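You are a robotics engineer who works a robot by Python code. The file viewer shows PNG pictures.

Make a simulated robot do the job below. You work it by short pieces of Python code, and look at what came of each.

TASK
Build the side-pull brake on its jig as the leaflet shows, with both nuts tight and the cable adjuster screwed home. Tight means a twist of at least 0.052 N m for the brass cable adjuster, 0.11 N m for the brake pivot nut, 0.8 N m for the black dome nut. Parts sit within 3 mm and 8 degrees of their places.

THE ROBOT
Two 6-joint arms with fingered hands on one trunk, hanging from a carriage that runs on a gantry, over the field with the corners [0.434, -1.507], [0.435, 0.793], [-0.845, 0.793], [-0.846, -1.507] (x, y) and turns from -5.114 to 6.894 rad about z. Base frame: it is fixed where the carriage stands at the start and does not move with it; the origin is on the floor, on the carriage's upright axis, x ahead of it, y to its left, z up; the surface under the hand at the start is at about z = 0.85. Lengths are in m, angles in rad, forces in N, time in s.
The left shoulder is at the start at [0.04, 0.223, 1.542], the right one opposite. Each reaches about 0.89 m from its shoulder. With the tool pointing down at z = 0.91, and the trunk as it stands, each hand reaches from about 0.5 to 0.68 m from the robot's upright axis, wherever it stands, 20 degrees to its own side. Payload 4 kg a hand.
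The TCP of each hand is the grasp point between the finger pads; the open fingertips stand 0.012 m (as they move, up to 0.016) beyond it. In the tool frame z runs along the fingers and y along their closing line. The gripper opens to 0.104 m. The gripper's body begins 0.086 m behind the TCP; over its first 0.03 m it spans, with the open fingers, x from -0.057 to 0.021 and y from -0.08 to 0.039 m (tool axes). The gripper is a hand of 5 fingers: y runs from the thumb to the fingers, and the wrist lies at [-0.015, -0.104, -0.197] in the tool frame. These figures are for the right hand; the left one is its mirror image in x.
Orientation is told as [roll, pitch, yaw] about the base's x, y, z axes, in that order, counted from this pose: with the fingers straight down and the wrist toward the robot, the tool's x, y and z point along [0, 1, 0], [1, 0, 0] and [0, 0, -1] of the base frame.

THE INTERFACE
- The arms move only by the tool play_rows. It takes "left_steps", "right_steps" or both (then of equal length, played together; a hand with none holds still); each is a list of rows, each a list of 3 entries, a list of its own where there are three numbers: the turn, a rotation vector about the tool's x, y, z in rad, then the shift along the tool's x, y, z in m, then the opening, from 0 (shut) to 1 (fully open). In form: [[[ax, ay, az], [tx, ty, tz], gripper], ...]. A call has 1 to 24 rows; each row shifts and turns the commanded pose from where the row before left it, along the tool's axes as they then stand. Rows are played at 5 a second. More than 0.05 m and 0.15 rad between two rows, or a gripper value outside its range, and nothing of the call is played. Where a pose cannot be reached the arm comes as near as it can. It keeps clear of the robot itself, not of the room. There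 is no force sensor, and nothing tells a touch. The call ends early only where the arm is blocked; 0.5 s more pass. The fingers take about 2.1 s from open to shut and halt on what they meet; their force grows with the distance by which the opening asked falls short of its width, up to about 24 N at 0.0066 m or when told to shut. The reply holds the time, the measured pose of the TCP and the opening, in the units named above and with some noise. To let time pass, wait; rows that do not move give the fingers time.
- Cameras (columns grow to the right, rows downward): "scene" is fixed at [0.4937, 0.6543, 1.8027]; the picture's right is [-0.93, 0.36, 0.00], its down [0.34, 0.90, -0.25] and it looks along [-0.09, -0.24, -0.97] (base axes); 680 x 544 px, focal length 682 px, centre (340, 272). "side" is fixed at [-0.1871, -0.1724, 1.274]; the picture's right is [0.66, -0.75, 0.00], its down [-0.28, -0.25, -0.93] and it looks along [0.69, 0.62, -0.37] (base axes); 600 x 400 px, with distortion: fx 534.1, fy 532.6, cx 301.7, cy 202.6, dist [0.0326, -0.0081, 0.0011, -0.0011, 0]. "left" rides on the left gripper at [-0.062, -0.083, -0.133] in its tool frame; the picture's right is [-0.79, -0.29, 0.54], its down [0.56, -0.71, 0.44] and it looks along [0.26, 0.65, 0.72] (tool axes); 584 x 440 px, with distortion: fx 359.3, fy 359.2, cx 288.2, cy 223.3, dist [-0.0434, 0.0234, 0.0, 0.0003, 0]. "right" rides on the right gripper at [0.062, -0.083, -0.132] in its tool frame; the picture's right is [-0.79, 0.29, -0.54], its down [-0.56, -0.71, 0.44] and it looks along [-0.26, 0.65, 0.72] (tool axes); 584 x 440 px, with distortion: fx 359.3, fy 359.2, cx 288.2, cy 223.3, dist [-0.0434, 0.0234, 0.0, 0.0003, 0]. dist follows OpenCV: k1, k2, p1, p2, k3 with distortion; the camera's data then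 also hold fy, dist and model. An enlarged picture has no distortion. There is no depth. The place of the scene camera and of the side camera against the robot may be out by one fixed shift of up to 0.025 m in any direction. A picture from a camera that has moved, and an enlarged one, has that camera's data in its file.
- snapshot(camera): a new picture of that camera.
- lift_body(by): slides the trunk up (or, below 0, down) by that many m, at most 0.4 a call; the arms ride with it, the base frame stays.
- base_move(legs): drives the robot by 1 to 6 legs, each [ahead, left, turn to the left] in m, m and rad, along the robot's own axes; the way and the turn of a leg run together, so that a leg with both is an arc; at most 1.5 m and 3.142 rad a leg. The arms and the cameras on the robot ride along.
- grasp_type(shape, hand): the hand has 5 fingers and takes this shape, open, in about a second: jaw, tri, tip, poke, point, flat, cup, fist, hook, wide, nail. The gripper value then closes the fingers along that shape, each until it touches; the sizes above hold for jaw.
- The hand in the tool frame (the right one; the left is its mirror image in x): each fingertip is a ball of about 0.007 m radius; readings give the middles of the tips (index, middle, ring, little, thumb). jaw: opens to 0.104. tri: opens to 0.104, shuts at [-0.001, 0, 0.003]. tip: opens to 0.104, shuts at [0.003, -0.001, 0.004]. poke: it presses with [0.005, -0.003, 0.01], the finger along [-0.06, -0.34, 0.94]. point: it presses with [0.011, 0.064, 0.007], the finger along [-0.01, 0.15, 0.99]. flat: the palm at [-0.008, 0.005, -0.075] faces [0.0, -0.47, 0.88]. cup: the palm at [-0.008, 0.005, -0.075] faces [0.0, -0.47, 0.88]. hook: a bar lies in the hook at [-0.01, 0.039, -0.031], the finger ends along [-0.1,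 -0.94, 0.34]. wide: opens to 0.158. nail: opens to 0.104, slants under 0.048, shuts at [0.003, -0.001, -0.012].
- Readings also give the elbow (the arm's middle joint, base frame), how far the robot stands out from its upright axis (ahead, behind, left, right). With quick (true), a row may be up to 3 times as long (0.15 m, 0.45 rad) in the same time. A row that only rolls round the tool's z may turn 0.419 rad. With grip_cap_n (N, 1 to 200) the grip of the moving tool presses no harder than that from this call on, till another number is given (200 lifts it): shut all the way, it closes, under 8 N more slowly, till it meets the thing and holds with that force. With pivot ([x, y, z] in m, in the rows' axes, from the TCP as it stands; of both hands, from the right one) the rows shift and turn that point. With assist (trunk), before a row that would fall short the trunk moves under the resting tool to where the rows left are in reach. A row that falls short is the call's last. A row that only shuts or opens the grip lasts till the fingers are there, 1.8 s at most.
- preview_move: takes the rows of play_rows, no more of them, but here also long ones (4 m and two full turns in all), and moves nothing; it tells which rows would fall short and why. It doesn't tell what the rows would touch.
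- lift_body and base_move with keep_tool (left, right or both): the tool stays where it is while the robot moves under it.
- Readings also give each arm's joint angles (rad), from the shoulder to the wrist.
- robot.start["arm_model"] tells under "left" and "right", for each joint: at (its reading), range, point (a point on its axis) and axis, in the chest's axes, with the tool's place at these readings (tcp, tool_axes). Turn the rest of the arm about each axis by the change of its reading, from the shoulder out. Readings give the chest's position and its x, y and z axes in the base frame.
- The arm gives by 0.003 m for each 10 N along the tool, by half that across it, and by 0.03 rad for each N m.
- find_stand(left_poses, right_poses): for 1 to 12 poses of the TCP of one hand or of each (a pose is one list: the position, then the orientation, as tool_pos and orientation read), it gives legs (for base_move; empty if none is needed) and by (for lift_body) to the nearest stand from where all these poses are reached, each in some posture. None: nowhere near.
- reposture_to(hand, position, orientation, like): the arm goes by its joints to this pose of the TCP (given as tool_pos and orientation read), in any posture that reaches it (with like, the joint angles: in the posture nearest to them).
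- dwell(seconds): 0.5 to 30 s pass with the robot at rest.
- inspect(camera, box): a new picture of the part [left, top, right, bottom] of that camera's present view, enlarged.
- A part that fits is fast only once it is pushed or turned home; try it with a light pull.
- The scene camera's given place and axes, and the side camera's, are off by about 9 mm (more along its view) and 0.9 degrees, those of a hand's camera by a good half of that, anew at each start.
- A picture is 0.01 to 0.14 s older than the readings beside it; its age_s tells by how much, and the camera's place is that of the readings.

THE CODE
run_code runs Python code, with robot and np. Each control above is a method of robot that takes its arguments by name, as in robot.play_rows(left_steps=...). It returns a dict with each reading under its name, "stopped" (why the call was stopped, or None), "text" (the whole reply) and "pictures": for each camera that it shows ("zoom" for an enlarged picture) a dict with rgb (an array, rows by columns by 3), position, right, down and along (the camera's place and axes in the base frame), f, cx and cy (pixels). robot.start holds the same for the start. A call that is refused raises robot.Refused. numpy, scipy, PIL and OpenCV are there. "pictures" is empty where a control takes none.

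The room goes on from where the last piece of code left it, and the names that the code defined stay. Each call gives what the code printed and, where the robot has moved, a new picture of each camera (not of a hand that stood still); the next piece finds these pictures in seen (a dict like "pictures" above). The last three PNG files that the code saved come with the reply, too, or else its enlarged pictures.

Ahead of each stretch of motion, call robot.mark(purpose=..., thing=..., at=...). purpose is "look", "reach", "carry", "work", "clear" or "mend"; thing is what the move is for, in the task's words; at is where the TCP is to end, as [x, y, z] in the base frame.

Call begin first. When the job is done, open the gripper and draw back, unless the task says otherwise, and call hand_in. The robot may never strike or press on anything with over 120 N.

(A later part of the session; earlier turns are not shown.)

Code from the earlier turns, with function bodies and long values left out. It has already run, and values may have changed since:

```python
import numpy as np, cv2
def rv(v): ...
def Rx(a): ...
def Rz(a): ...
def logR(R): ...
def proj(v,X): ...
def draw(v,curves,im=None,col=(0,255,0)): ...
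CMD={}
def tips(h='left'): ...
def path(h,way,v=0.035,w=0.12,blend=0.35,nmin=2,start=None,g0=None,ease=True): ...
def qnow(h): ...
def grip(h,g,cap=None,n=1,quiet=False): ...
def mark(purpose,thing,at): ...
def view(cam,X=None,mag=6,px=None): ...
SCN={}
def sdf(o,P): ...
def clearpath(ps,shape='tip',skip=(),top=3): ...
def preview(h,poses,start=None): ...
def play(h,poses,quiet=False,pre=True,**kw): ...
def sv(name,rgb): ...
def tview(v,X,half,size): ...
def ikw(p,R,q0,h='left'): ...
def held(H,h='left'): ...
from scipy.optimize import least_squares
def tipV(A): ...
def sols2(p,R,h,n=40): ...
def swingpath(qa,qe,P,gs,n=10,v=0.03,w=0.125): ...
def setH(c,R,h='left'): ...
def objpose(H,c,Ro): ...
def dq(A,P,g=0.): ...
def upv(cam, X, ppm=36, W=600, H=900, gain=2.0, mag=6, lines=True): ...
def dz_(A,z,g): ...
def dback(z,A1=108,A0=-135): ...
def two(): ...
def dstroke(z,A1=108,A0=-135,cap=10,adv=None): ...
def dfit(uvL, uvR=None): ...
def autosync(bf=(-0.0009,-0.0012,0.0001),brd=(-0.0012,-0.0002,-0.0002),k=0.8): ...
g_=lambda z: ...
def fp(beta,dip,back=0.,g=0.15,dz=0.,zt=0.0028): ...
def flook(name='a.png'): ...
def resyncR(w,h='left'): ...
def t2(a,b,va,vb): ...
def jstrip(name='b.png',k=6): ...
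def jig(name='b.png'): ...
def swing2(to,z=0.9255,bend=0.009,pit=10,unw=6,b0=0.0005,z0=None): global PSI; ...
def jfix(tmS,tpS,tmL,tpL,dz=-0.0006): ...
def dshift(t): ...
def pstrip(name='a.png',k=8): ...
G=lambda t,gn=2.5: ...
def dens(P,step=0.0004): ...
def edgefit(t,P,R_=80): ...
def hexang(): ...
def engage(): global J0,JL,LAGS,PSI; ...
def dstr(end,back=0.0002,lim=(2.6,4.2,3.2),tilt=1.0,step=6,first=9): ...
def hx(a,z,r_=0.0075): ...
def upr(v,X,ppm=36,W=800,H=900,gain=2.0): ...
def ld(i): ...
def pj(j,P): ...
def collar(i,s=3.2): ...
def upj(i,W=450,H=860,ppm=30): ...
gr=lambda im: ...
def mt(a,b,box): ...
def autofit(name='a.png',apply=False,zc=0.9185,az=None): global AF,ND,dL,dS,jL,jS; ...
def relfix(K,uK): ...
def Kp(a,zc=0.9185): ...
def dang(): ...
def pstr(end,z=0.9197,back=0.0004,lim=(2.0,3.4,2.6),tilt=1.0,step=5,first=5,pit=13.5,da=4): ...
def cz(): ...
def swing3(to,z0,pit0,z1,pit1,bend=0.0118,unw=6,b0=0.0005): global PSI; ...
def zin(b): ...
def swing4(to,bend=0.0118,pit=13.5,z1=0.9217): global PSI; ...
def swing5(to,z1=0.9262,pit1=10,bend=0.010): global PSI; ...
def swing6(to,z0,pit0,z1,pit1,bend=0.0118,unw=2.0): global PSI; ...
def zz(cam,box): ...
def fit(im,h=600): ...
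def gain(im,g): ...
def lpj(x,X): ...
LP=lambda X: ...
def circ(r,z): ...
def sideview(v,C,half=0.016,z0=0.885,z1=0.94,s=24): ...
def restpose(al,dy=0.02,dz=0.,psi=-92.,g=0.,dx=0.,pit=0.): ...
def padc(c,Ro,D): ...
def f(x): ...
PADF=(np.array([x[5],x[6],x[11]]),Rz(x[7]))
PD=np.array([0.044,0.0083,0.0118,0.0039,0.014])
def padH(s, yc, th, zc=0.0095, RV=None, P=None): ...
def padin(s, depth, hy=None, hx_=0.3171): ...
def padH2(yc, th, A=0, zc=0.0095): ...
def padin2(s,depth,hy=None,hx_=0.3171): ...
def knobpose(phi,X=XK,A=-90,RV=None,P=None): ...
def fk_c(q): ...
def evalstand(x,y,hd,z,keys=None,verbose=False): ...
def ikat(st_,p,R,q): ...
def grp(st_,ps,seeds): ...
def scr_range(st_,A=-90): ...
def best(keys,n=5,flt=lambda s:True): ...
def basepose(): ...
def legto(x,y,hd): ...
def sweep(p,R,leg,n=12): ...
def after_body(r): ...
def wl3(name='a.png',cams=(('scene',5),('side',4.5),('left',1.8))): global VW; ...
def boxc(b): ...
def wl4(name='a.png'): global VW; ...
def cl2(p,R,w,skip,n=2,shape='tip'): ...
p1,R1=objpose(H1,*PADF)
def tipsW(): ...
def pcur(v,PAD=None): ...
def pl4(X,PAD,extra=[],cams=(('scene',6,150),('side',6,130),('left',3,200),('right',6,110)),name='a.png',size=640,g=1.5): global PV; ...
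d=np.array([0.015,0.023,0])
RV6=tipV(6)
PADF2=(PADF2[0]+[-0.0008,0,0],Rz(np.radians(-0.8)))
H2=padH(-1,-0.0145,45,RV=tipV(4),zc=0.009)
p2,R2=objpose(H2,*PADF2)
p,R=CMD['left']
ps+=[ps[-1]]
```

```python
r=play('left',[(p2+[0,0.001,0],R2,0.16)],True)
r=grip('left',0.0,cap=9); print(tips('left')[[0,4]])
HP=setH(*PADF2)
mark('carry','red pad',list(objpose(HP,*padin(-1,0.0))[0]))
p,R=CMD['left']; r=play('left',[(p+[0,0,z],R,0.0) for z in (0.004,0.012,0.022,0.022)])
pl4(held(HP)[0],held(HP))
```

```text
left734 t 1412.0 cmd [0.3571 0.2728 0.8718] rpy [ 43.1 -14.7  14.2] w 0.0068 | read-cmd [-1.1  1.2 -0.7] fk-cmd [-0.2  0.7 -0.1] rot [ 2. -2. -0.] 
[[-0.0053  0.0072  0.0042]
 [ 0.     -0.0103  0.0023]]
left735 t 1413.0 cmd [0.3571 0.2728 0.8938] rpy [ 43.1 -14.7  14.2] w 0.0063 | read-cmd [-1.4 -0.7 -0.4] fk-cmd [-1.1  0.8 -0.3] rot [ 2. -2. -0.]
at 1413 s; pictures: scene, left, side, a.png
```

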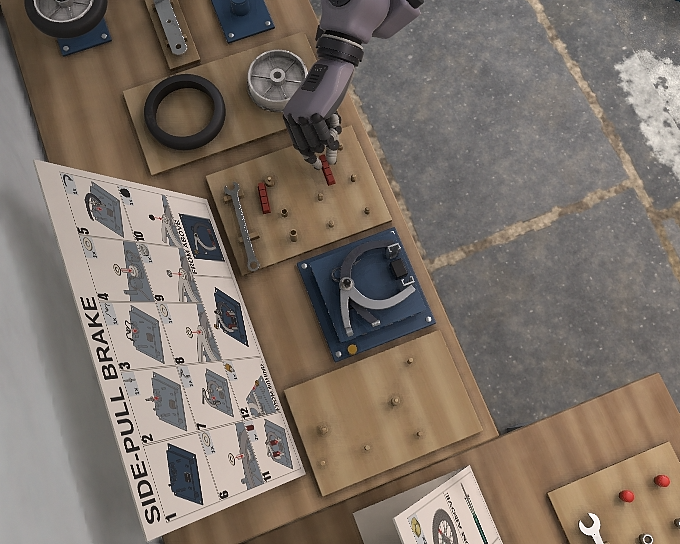

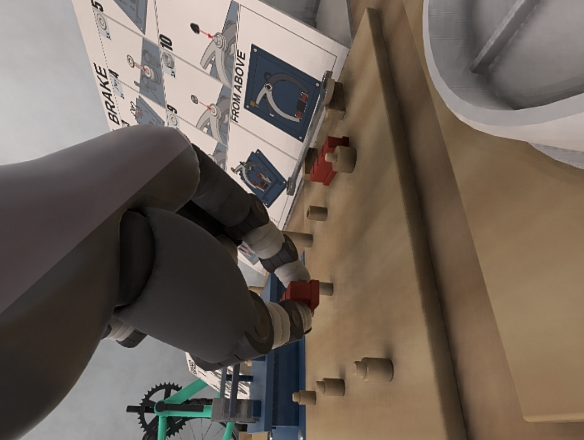

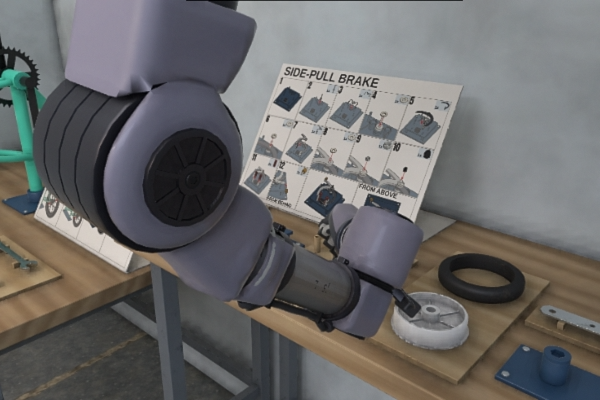

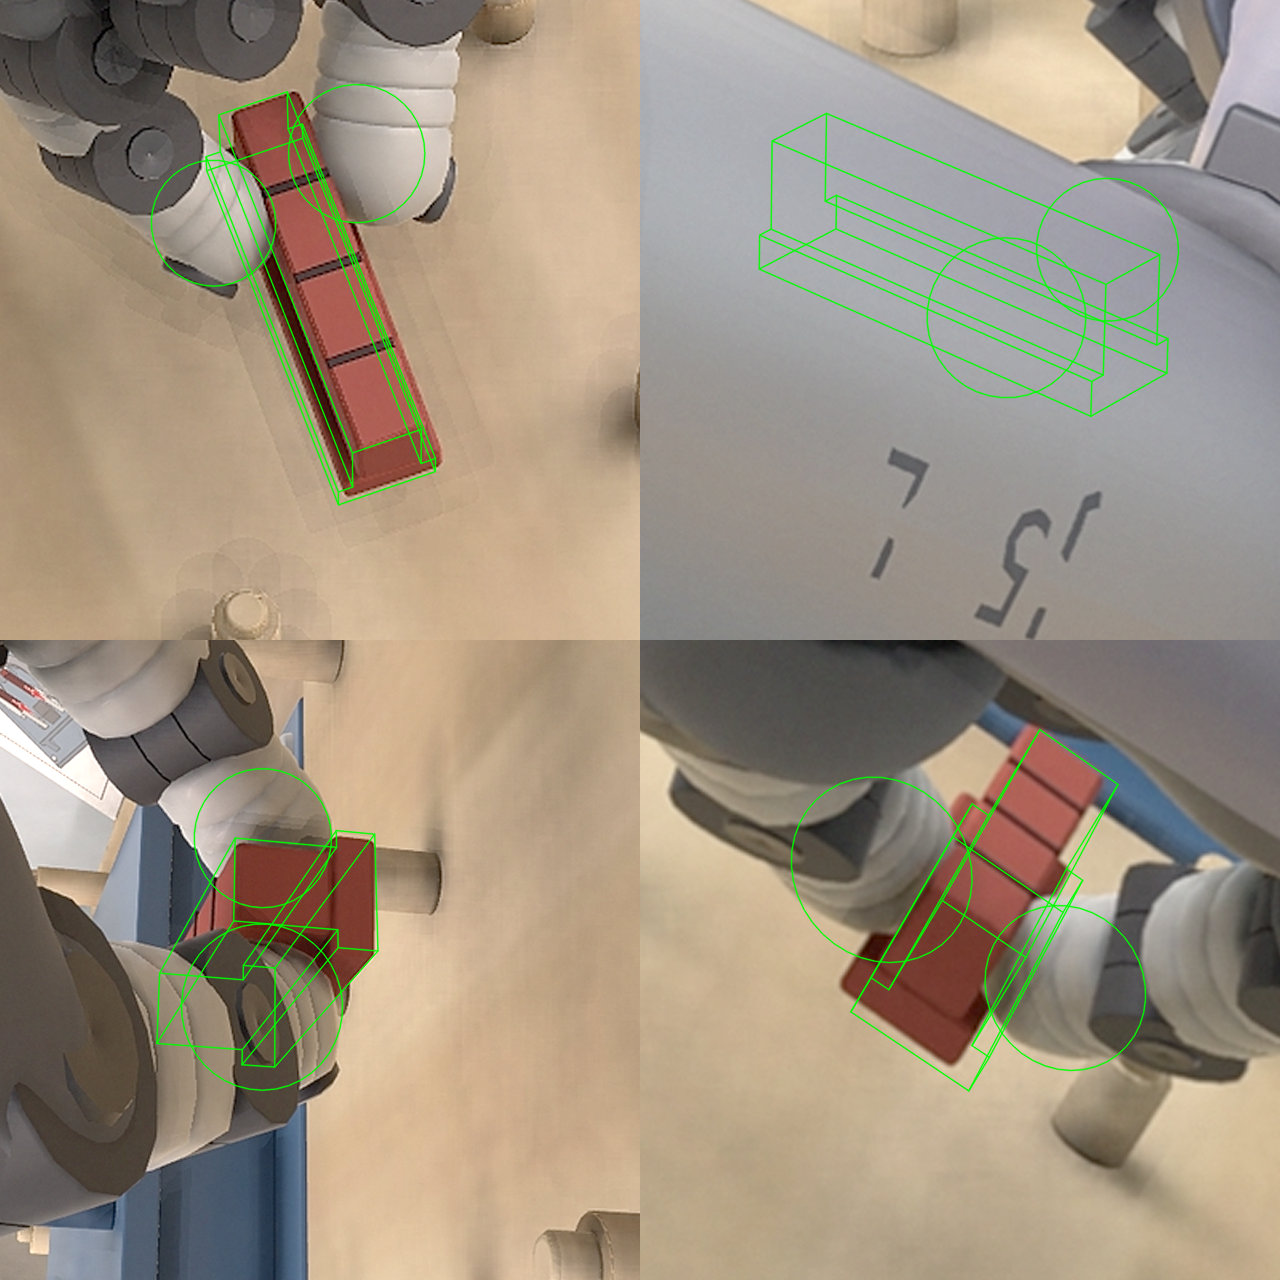

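```python
def padpt(k):
    sx,sy,t=k; return np.array([sx*((PD[1] if t=='b' else PD[2])/2-0.0002),sy*(PD[0]/2-0.0002),{'b':PD[4]-0.0002,'f':PD[3]-0.0002,'0':0.0002}[t]])
def padfit(ob,offs={},setit=True,pri=(0.003,0.15)):
    # ob: (cam,u,v,corner); offs: cam -> sigma (mm) of a free picture offset, or a known offset in px
    global HP
    c0,R0p=held(HP); fr=[k for k,v in offs.items() if np.isscalar(v)]
    def f(x):
        c=c0+x[:3]; Ro=R0p@rv(x[3:6]); out=[]
        for cm,u,w,k in ob:
            v=PV[cm]; X=c+Ro@padpt(k); s=np.linalg.norm(np.array(proj(v,X+np.array(v['right'])*0.001))-proj(v,X)); e=(np.array(proj(v,X))-[u,w])
            if cm in offs and cm not in fr: e=e+np.array(offs[cm])
            e=e/s
            if cm in fr: i=fr.index(cm); e=e+x[6+2*i:8+2*i]
            out+=list(e/0.2)
        return np.r_[out,x[:3]/pri[0],x[3:6]/pri[1],np.concatenate([x[6+2*i:8+2*i]/offs[k] for i,k in enumerate(fr)]) if fr else []]
    s=least_squares(f,np.zeros(6+2*len(fr)),x_scale=[.001]*3+[.02]*3+[1]*(2*len(fr))); x=s.x; c=c0+x[:3]; Ro=R0p@rv(x[3:6])
    print('res',(s.fun[:2*len(ob)]*0.2).round(1),'shift',(x[:3]*1e3).round(1),'rot',np.degrees(x[3:6]).round(1),'offs',dict(zip(fr,x[6:].reshape(-1,2).round(1))))
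    if setit: HP=setH(c,Ro)
    return c,Ro
c,Ro=padfit([('scene',231,112,(1,-1,'b')),('scene',296,89,(-1,-1,'b')),('scene',364,451,(1,1,'b')),('scene',427,428,(-1,1,'b')),('scene',345,491,(1,1,'f')),('scene',442,459,(-1,1,'f')),
('left',233,200,(1,-1,'b')),('left',232,282,(-1,-1,'b')),('left',377,195,(1,-1,'0')),('left',377,312,(-1,-1,'0')),
('right',388,84,(-1,1,'b')),('right',464,137,(1,1,'b')),('right',200,348,(-1,-1,'0')),('right',317,426,(1,-1,'0'))],offs={'right':2.0,'left':0.5})
print('tips in pad frame',((tips('left')[[0,4]]-HP[0])@HP[1]).round(4))
HY_D=0.4362+0.0007; HX_D=0.3165; YAW_D=-1.8
def padat(s,depth,hx_,hy,yaw=0.,g=0.):
    Ro=Rz(np.radians(yaw))@Rx(np.radians(90*s)); c=np.array([hx_,hy,0.9215-depth+PD[0]/2]); return objpose(HP,c,Ro)+(g,)
pe,Re,_=padat(-1,-0.008,HX_D,HY_D,YAW_D); qa=qnow('left'); print(qa.round(2),[q.round(2) for q in sols2(pe,Re,'left',14)])
p,R=CMD['left']
ps=path('left',[(p+[-0.005,0.03,0.05],R@rv(0.2*logR(R.T@Re)),0.),((p+pe)/2+[0,0.03,0.05],R@rv(0.62*logR(R.T@Re)),0.),(pe,Re,0.)])
q=qa
for p_,R_,g in ps: q=ikw(p_,R_,q); print(q.round(2))
print(clearpath(ps,'tip',skip=('padF',)))
```

```text
res [ 0.   0.   0.1  0.2 -0.3  0.1 -0.   0.2  0.2 -0.3 -0.2 -0.3  0.3  0.2  0.2 -0.1 -0.4  0.2 -0.2 -0.1  0.  -0.  -0.2 -0.1  0.2  0.1 -0.1  0. ] shift [-1.2 -0.3 -0.4] rot [-1.5  0.4 -0.5] offs {'right': array([ 0.2, -1. ]), 'left': array([ 0.2, -1.1])}
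tips in pad frame [[ 0.0099 -0.0116  0.0092]
 [-0.0084 -0.014   0.0094]]
[-0.41  0.06  1.35 -1.51 -0.78  1.24] [array([-0.41,  1.09,  1.06,  2.3 , -0.9 , -0.54]), array([-0.33,  0.92,  0.68, -0.83,  1.08,  2.26])]
[-0.43  0.08  1.41 -1.42 -0.76  1.18]
[-0.47  0.11  1.53 -1.22 -0.74  1.05]
[-0.51  0.17  1.68 -0.93 -0.74  0.89]
[-0.55  0.27  1.79 -0.67 -0.78  0.8 ]
[-0.59  0.4   1.85 -0.44 -0.78  0.82]
[-0.64  0.57  1.88 -0.24 -0.75  0.89]
[-0.72  0.75  1.88 -0.07 -0.67  1.02]
[-0.8   0.93  1.85  0.05 -0.52  1.17]
[-0.88  1.07  1.78  0.15 -0.33  1.29]
[-0.92  1.16  1.72  0.4  -0.17  1.21]
[-0.93  1.27  1.7   1.18 -0.09  0.61]
[-0.77  1.3   1.51  2.29 -0.33 -0.4 ]
[-0.61  1.2   1.31  2.34 -0.6  -0.5 ]
[-0.48  1.13  1.15  2.32 -0.81 -0.53]
[-0.41  1.09  1.06  2.3  -0.9  -0.54]
[(28.3, 'index', 'trayA', 0), (28.8, 'thumb', 'trayA', 0), (32.2, 'thumb', 'peg4', 0)]
at 1413 s; pictures: none, as the robot has not moved
```

```python
qe=ikw(pe,Re,[-0.41,1.09,1.06,2.3,-0.9,-0.54]); p,R=CMD['left']; print(pe)
ph=pe+[0,0,0.012]; qh=ikw(ph,Re,qe)
ps,qq=swingpath(qa,qh,np.array([p,p+[-0.01,0.02,0.07],ph+[0,-0.04,0.04],ph]),[0.,0.],v=0.03,w=0.14)
ps+=[(pe+[0,0,0.004],Re,0.),(pe,Re,0.),(pe,Re,0.)]
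def padclear(ps,names=('hD','hL','block','deck','trayA','dk7','dk6','lt7','lt6','dome','tubeT')):
    Pp=np.array([[x,y,z] for x in (-0.006,0.006) for y in np.linspace(-0.022,0.022,5) for z in (0,0.014)]); best={}
    for i,(p,R,g) in enumerate(ps):
        P=p+(HP[0]+Pp@HP[1].T)@R.T
        for n in names:
            d=round(float(sdf(SCN[n],P).min()*1000),1)
            if n not in best or d<best[n][0]: best[n]=(d,n,i)
    return sorted(best.values())[:3]
print(len(ps),clearpath(ps,'tip',skip=('padF',)),padclear(ps)); print(qq[::3].round(2))
print(preview('left',ps[:24]))
```

```text
[0.3182 0.4506 0.9646]
24 [(28.0, 'index', 'trayA', 0), (28.4, 'thumb', 'trayA', 0), (31.6, 'thumb', 'peg4', 0)] [(8.0, 'hD', 22), (22.1, 'dk7', 22), (23.8, 'dk6', 22)]
[[-0.42  0.07  1.41 -1.41 -0.78  1.19]
 [-0.51  0.18  1.73 -0.77 -0.8   0.9 ]
 [-0.63  0.53  1.94 -0.14 -0.81  0.61]
 [-0.68  0.94  1.97  0.47 -0.83  0.33]
 [-0.62  1.19  1.83  1.11 -0.84  0.04]
 [-0.53  1.23  1.52  1.71 -0.86 -0.24]
 [-0.48  1.18  1.23  2.16 -0.87 -0.45]]
[]
at 1413 s; pictures: scene, side
```

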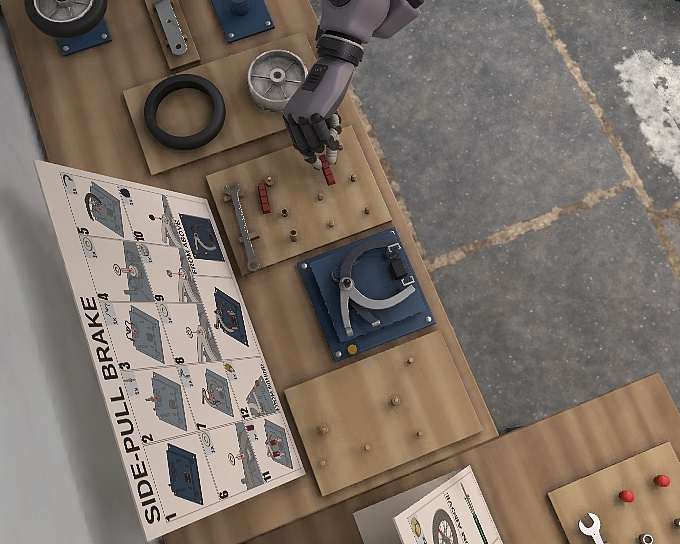

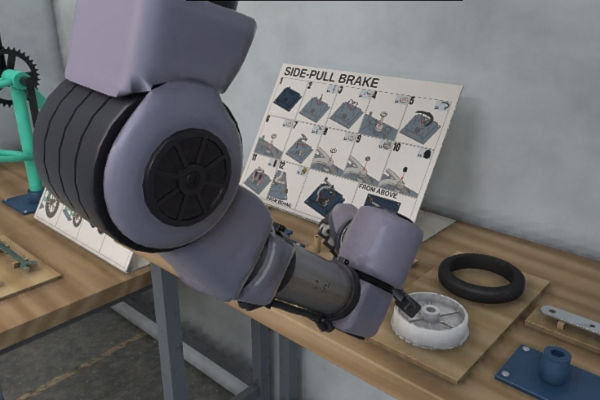

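```python
r=play('left',ps)
def holdc(s,hx_,hy,yaw=0.,z=0.9215):
    # outline of the holder's mouth; hy = where the pad's back should lie
    Ro=Rz(np.radians(yaw)); pr=[(-4.6,6.0),(-7.9,6.0),(-7.9,-3.0),(7.9,-3.0),(7.9,6.0),(4.6,6.0),(4.6,4.65),(6.55,4.65),(6.55,-0.7),(-6.55,-0.7),(-6.55,4.65),(-4.6,4.65),(-4.6,6.0)]
    return [np.array([np.array([hx_,hy,z])+Ro@[a*1e-3,-s*b*1e-3,0] for a,b in pr])]
HC=holdc(-1,HX_D,HY_D,YAW_D)
def il(X=None,cams=(('scene',8,170),('side',8,170),('left',4,230),('right',10,170)),**k):
    c,Ro=held(HP); X=np.array([c[0],c[1],0.93]) if X is None else X
    pl4(X,held(HP),extra=HC,cams=cams,**k)
il(np.array([HX_D,HY_D+0.005,0.937]),cams=(('scene',6,170),('side',6,170),('left',3,230),('right',7,170)))
```

```text
left736 t 1418.4 cmd [0.3182 0.4506 0.9646] rpy [-41.4  14.4  14.1] w 0.0026 | read-cmd [-1.2  0.6 -0.1] fk-cmd [-1.1  0.3  0.3] rot [ 2. -3.  1.]
at 1418 s; pictures: scene, left, side, a.png
```

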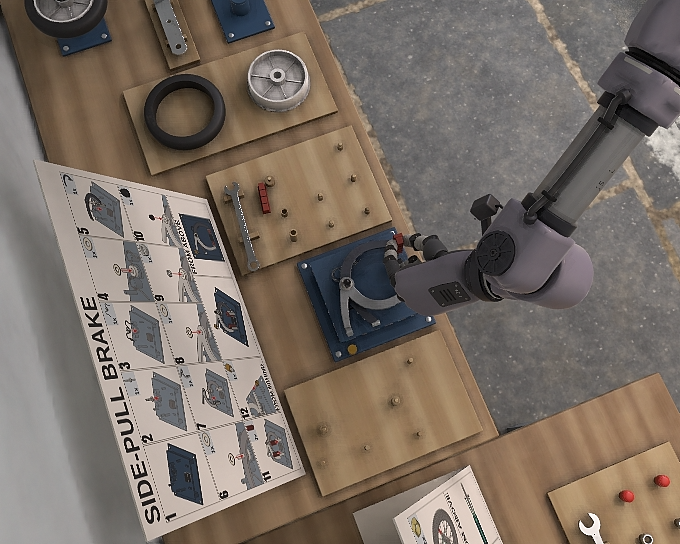

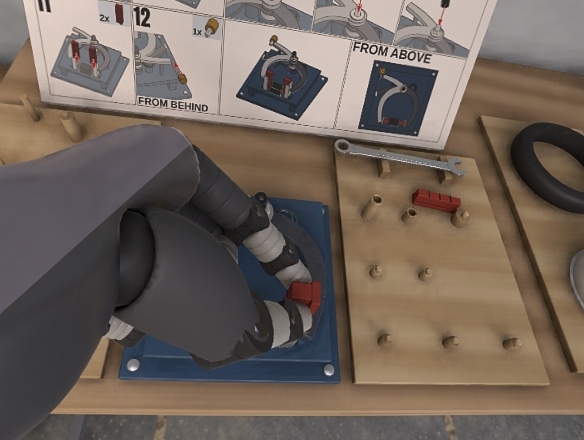

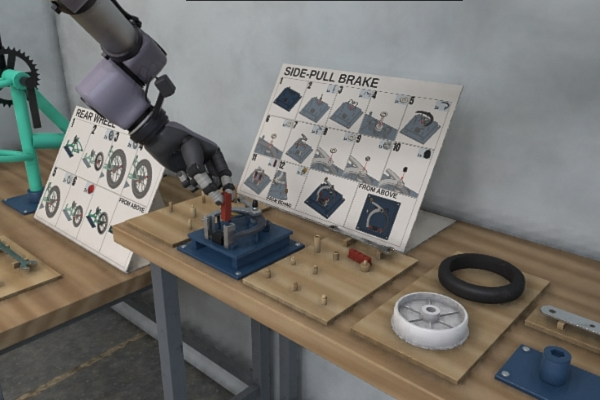

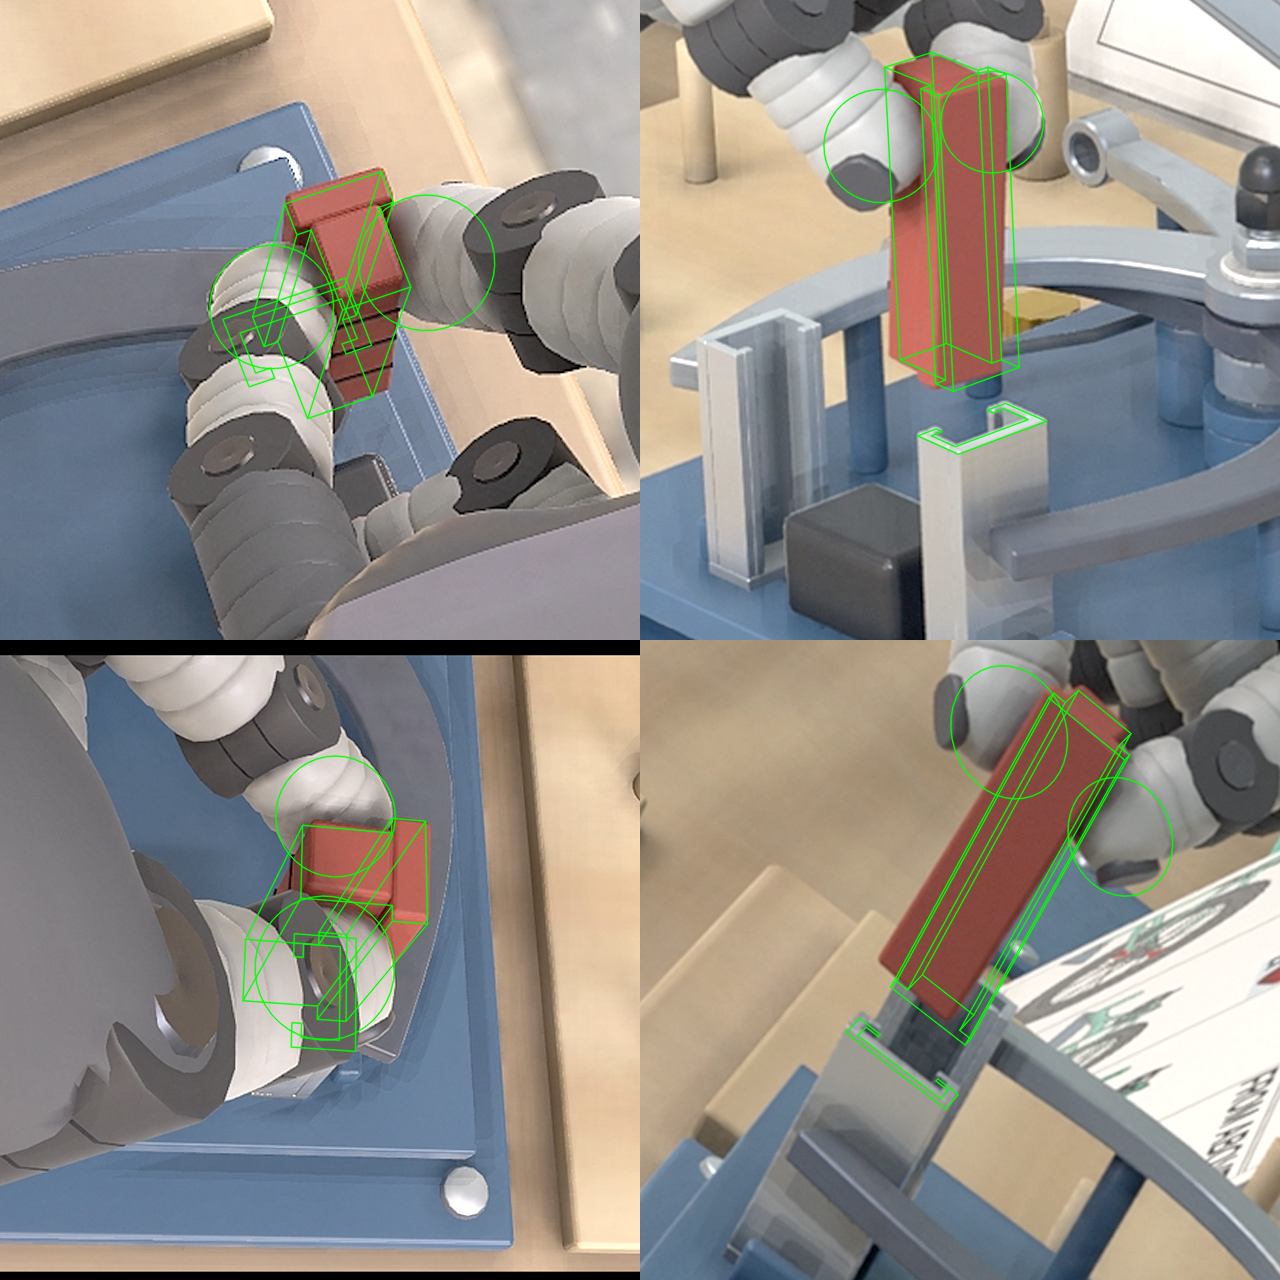

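```python
def big3(X=None,name='a.png',cams=(('side',8,200),('right',10,215)),size=940,lines=False):
    global PV
    c,Ro=held(HP); X=c+[0,0,-0.006] if X is None else X; PV={}; ims=[]
    for cm,m,h_ in cams:
        t=tview(view(cm,X,m),X,h_,size); PV[cm]=t; ims.append(draw(G(t,1.5),padc(c,Ro,PD)+HC if lines else []))
    sv(name,np.hstack(ims))
big3(); PVa=dict(PV)
c,Ro=held(HP)
X=c+[0,0,0.008]; ims=[]
for cm,m,h_ in (('scene',10,170),('left',5,200)):
    t=tview(view(cm,X,m),X,h_,940); PVa[cm]=t; ims.append(G(t,1.5)['rgb'])
sv('b.png',np.hstack(ims)); PV=PVa
print([np.round(proj(PV[k],p_)) for k in ('side','right') for p_ in HC[0][[1,2,3,4]]])
```

```text
[array([363., 741.]), array([431., 772.]), array([578., 717.]), array([510., 687.]), array([263., 643.]), array([240., 666.]), array([405., 794.]), array([426., 769.])]
at 1418 s; pictures: a.png, b.png
```

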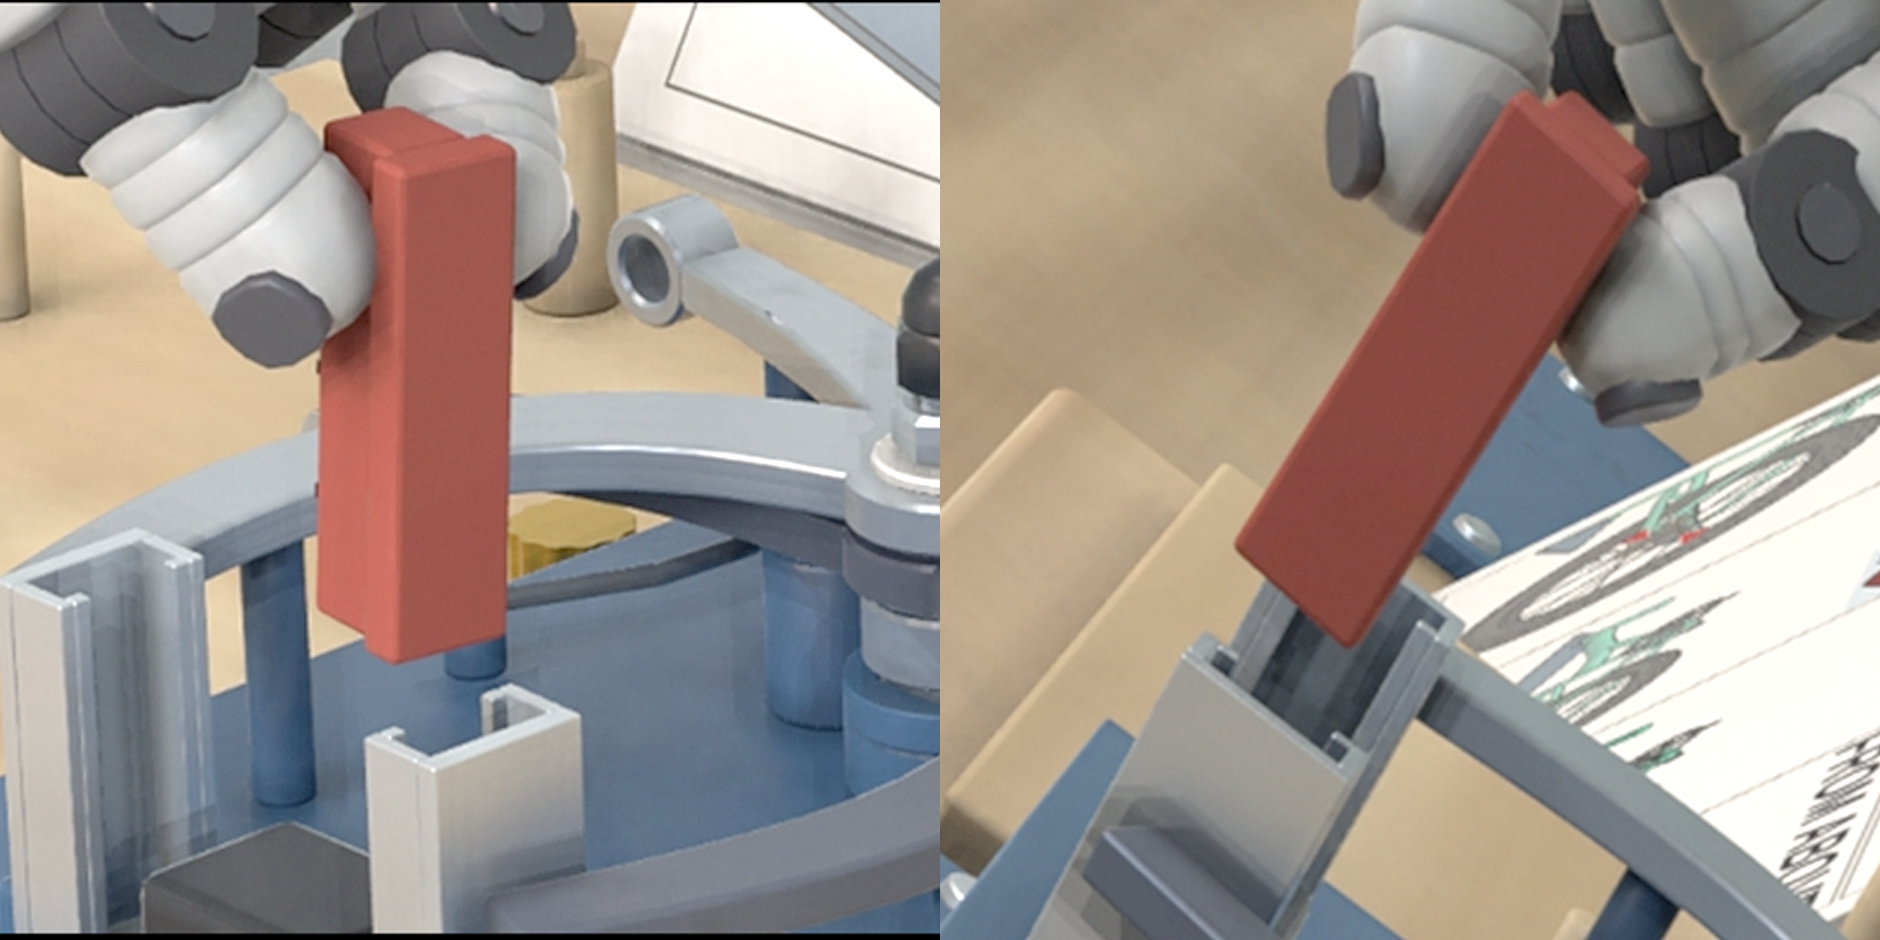

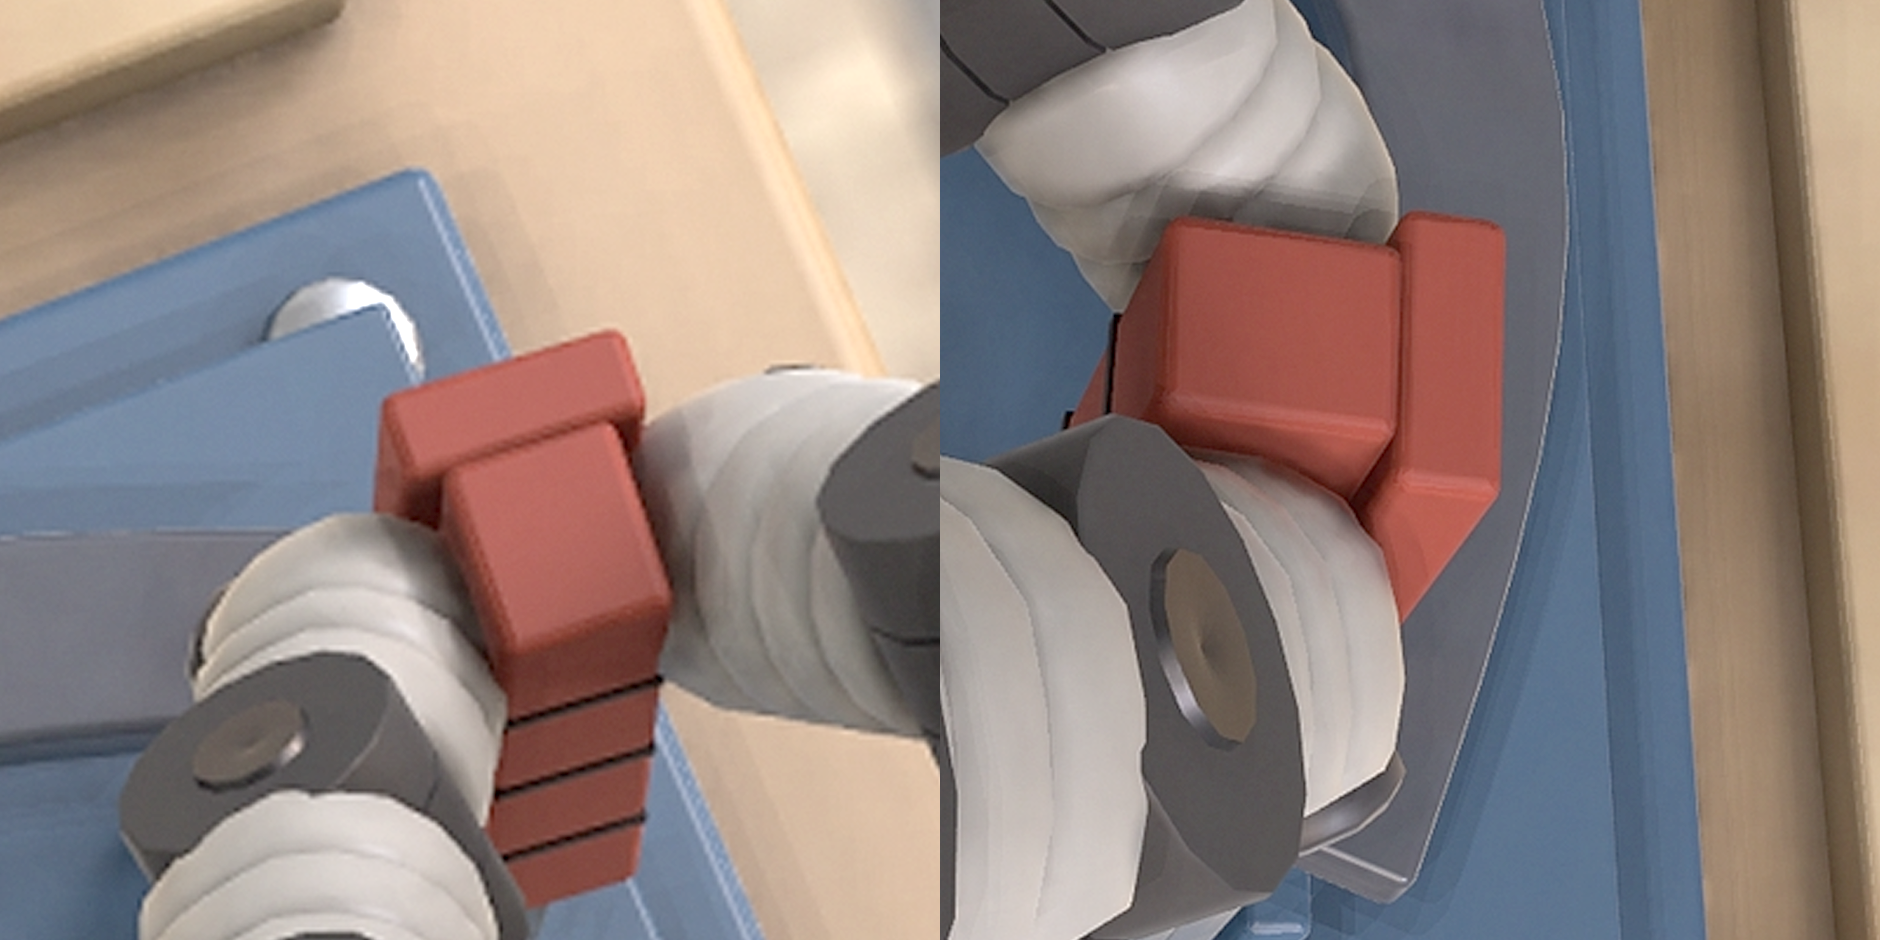

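```python
OFF={'side':(1.5,-3),'right':(2,-12)}
c,Ro=padfit([('side',402,178,(-1,-1,'0')),('side',515,148,(1,-1,'0')),('side',374,160,(-1,-1,'f')),('side',325,124,(-1,-1,'b')),('side',402,107,(1,-1,'b')),('side',397,664,(-1,1,'0')),('side',505,637,(1,1,'0')),('side',365,652,(-1,1,'f')),('side',318,609,(-1,1,'b')),
('right',294,545,(-1,1,'0')),('right',409,648,(1,1,'0')),('right',569,99,(-1,-1,'0')),('right',688,205,(1,-1,'0')),
('scene',383,399,(1,-1,'0')),('scene',619,329,(-1,-1,'0')),('scene',508,654,(1,-1,'b')),('scene',671,604,(-1,-1,'b')),('scene',635,877,(-1,1,'b'))],offs=OFF)
print('low end',(c+Ro@[0,0.022,0]).round(4),'tips in pad frame',((tips('left')[[0,4]]-HP[0])@HP[1]).round(4))
tg=padat(-1,-0.0018,HX_D,HY_D,YAW_D); ps=path('left',[tg],v=0.003,w=0.03); ps+=[ps[-1]]; print(len(ps),padclear(ps))
r=play('left',ps)
big3(np.array([HX_D,HY_D+0.003,0.937]),lines=True)
```

```text
res [-0.1 -0.4 -0.  -0.   0.1  0.1 -0.2 -0.2 -0.1 -0.2 -0.4  0.2 -0.  -0.   0.3  0.  -0.2  0.  -0.2  0.5 -0.3  0.3  0.3 -0.1  0.1  0.1  0.1 -0.2  0.  -0.1 -0.
 -0.1 -0.  -0.  -0.1  0.1] shift [-1.8 -0.4 -0.1] rot [1.6 3.6 3.2] offs {}
low end [0.3135 0.4372 0.9294] tips in pad frame [[ 0.0102 -0.0121  0.0097]
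 [-0.0084 -0.0123  0.0098]]
6 [(1.8, 'hD', 4), (16.5, 'dk7', 4), (18.5, 'dk6', 4)]
left737 t 1419.7 cmd [0.3183 0.4515 0.9583] rpy [-43.8  12.4  17. ] w 0.0021 | read-cmd [-1.2 -1.  -0.1] fk-cmd [-0.4  0.6  1.3] rot [ 0.  6. -0.]
at 1420 s; pictures: scene, left, side, a.png
```

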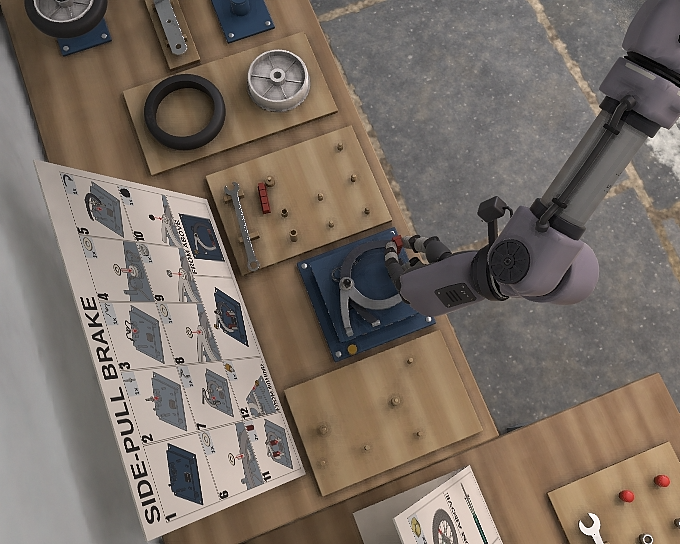

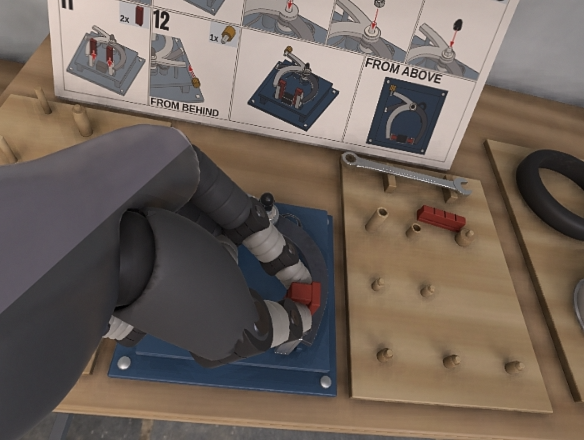

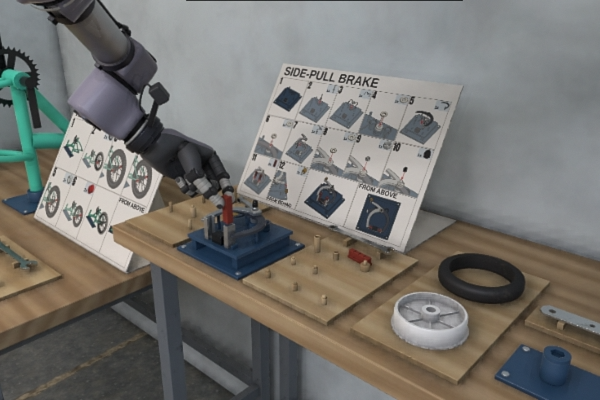

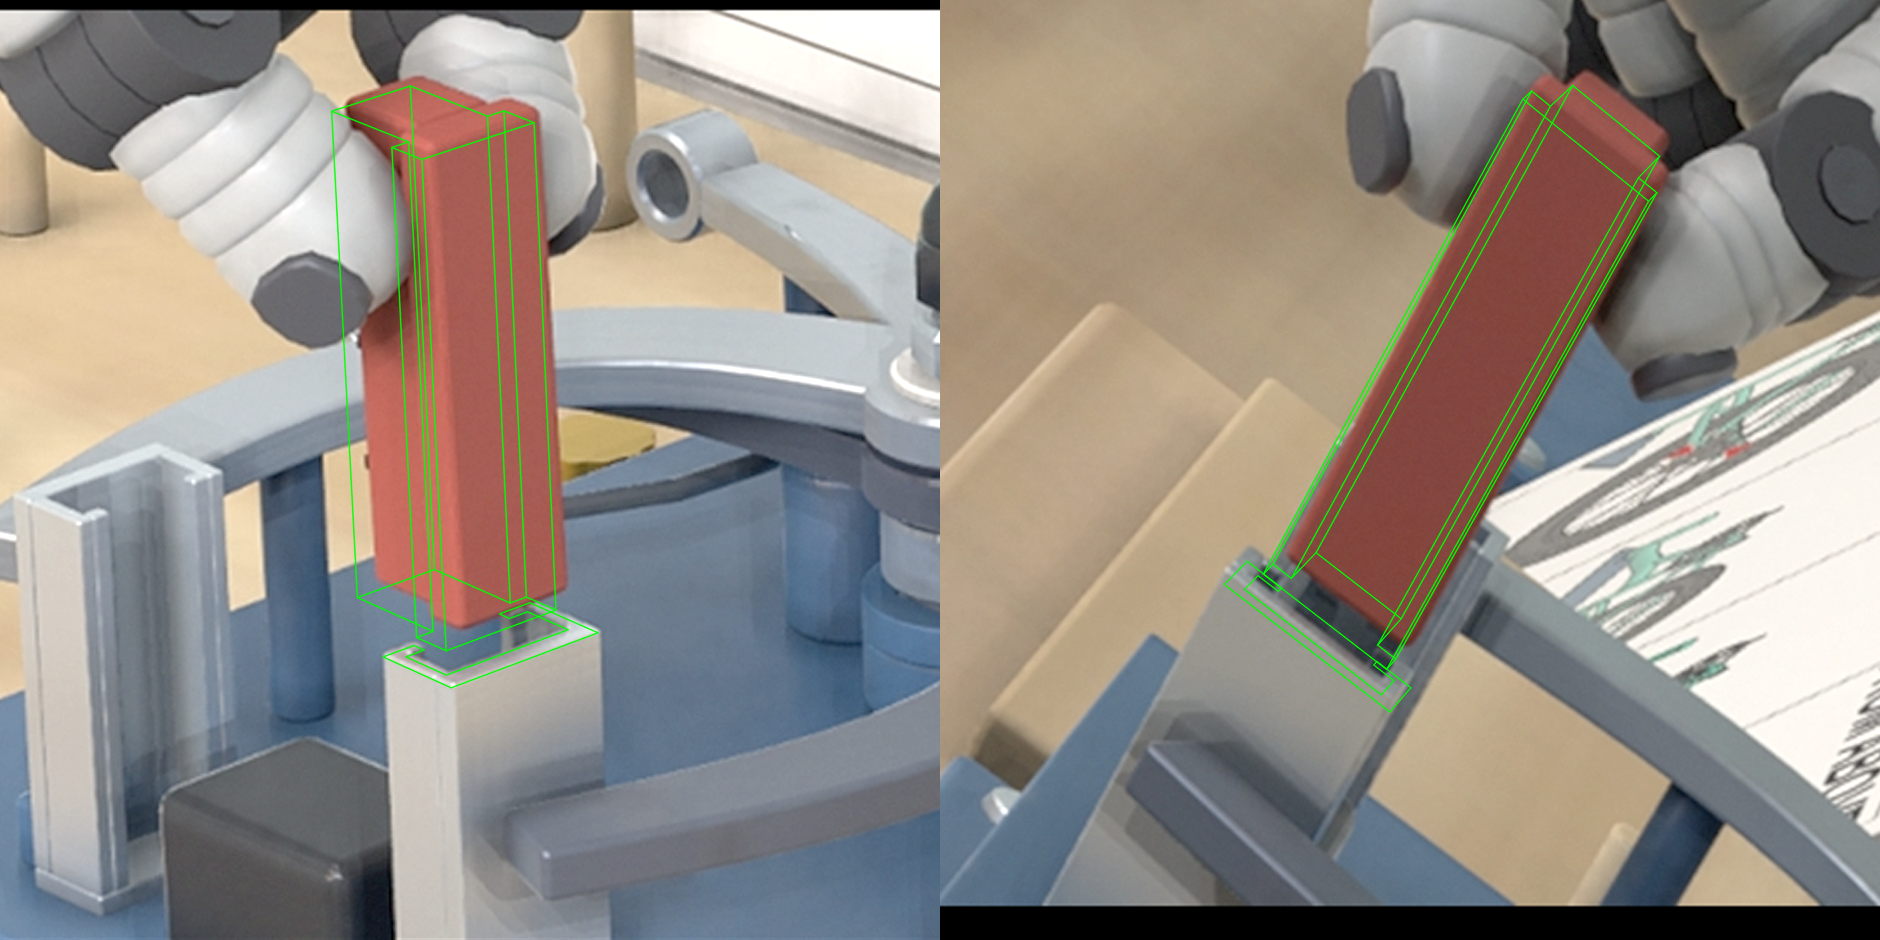

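```python
OFF={'side':(2,-2),'right':(1,-12)}
c,Ro=padfit([('side',435,151,(-1,-1,'0')),('side',540,113,(1,-1,'0')),('side',345,102,(-1,-1,'b')),('side',417,75,(1,-1,'b')),('side',461,628,(-1,1,'0')),('side',568,587,(1,1,'0')),('side',430,614,(-1,1,'f')),('side',377,578,(-1,1,'b')),
('right',346,552,(-1,1,'0')),('right',465,644,(1,1,'0')),('right',594,84,(-1,-1,'0')),('right',718,182,(1,-1,'0'))],offs=OFF,pri=(0.003,0.03))
print('low end',(c+Ro@[0,0.022,0]).round(4))
tg=padat(-1,-0.0008,HX_D,HY_D,YAW_D); r=play('left',[padat(-1,-0.0022,HX_D,HY_D,YAW_D),tg,tg])
big3(np.array([HX_D,HY_D+0.003,0.937]),lines=True)
```

```text
res [-0.1 -0.3  0.1 -0.3  0.  -0.3  0.2 -0.2 -0.1  0.2 -0.2  0.1  0.3  0.3 -0.4 -0.1 -0.2  0.5 -0.1  0.3 -0.1 -0.1 -0.1 -0.3] shift [ 0.7 -0.7  1.2] rot [ 0.7 -0.7 -0.9] offs {}
low end [0.3175 0.4365 0.9245]
left738 t 1420.5 cmd [0.318  0.4523 0.9558] rpy [-44.5  13.5  16.3] w 0.0021 | read-cmd [-0.6  0.7  0.1] fk-cmd [-0.5  0.1  1.1] rot [-5.  5.  2.]
at 1421 s; pictures: scene, left, side, a.png
```

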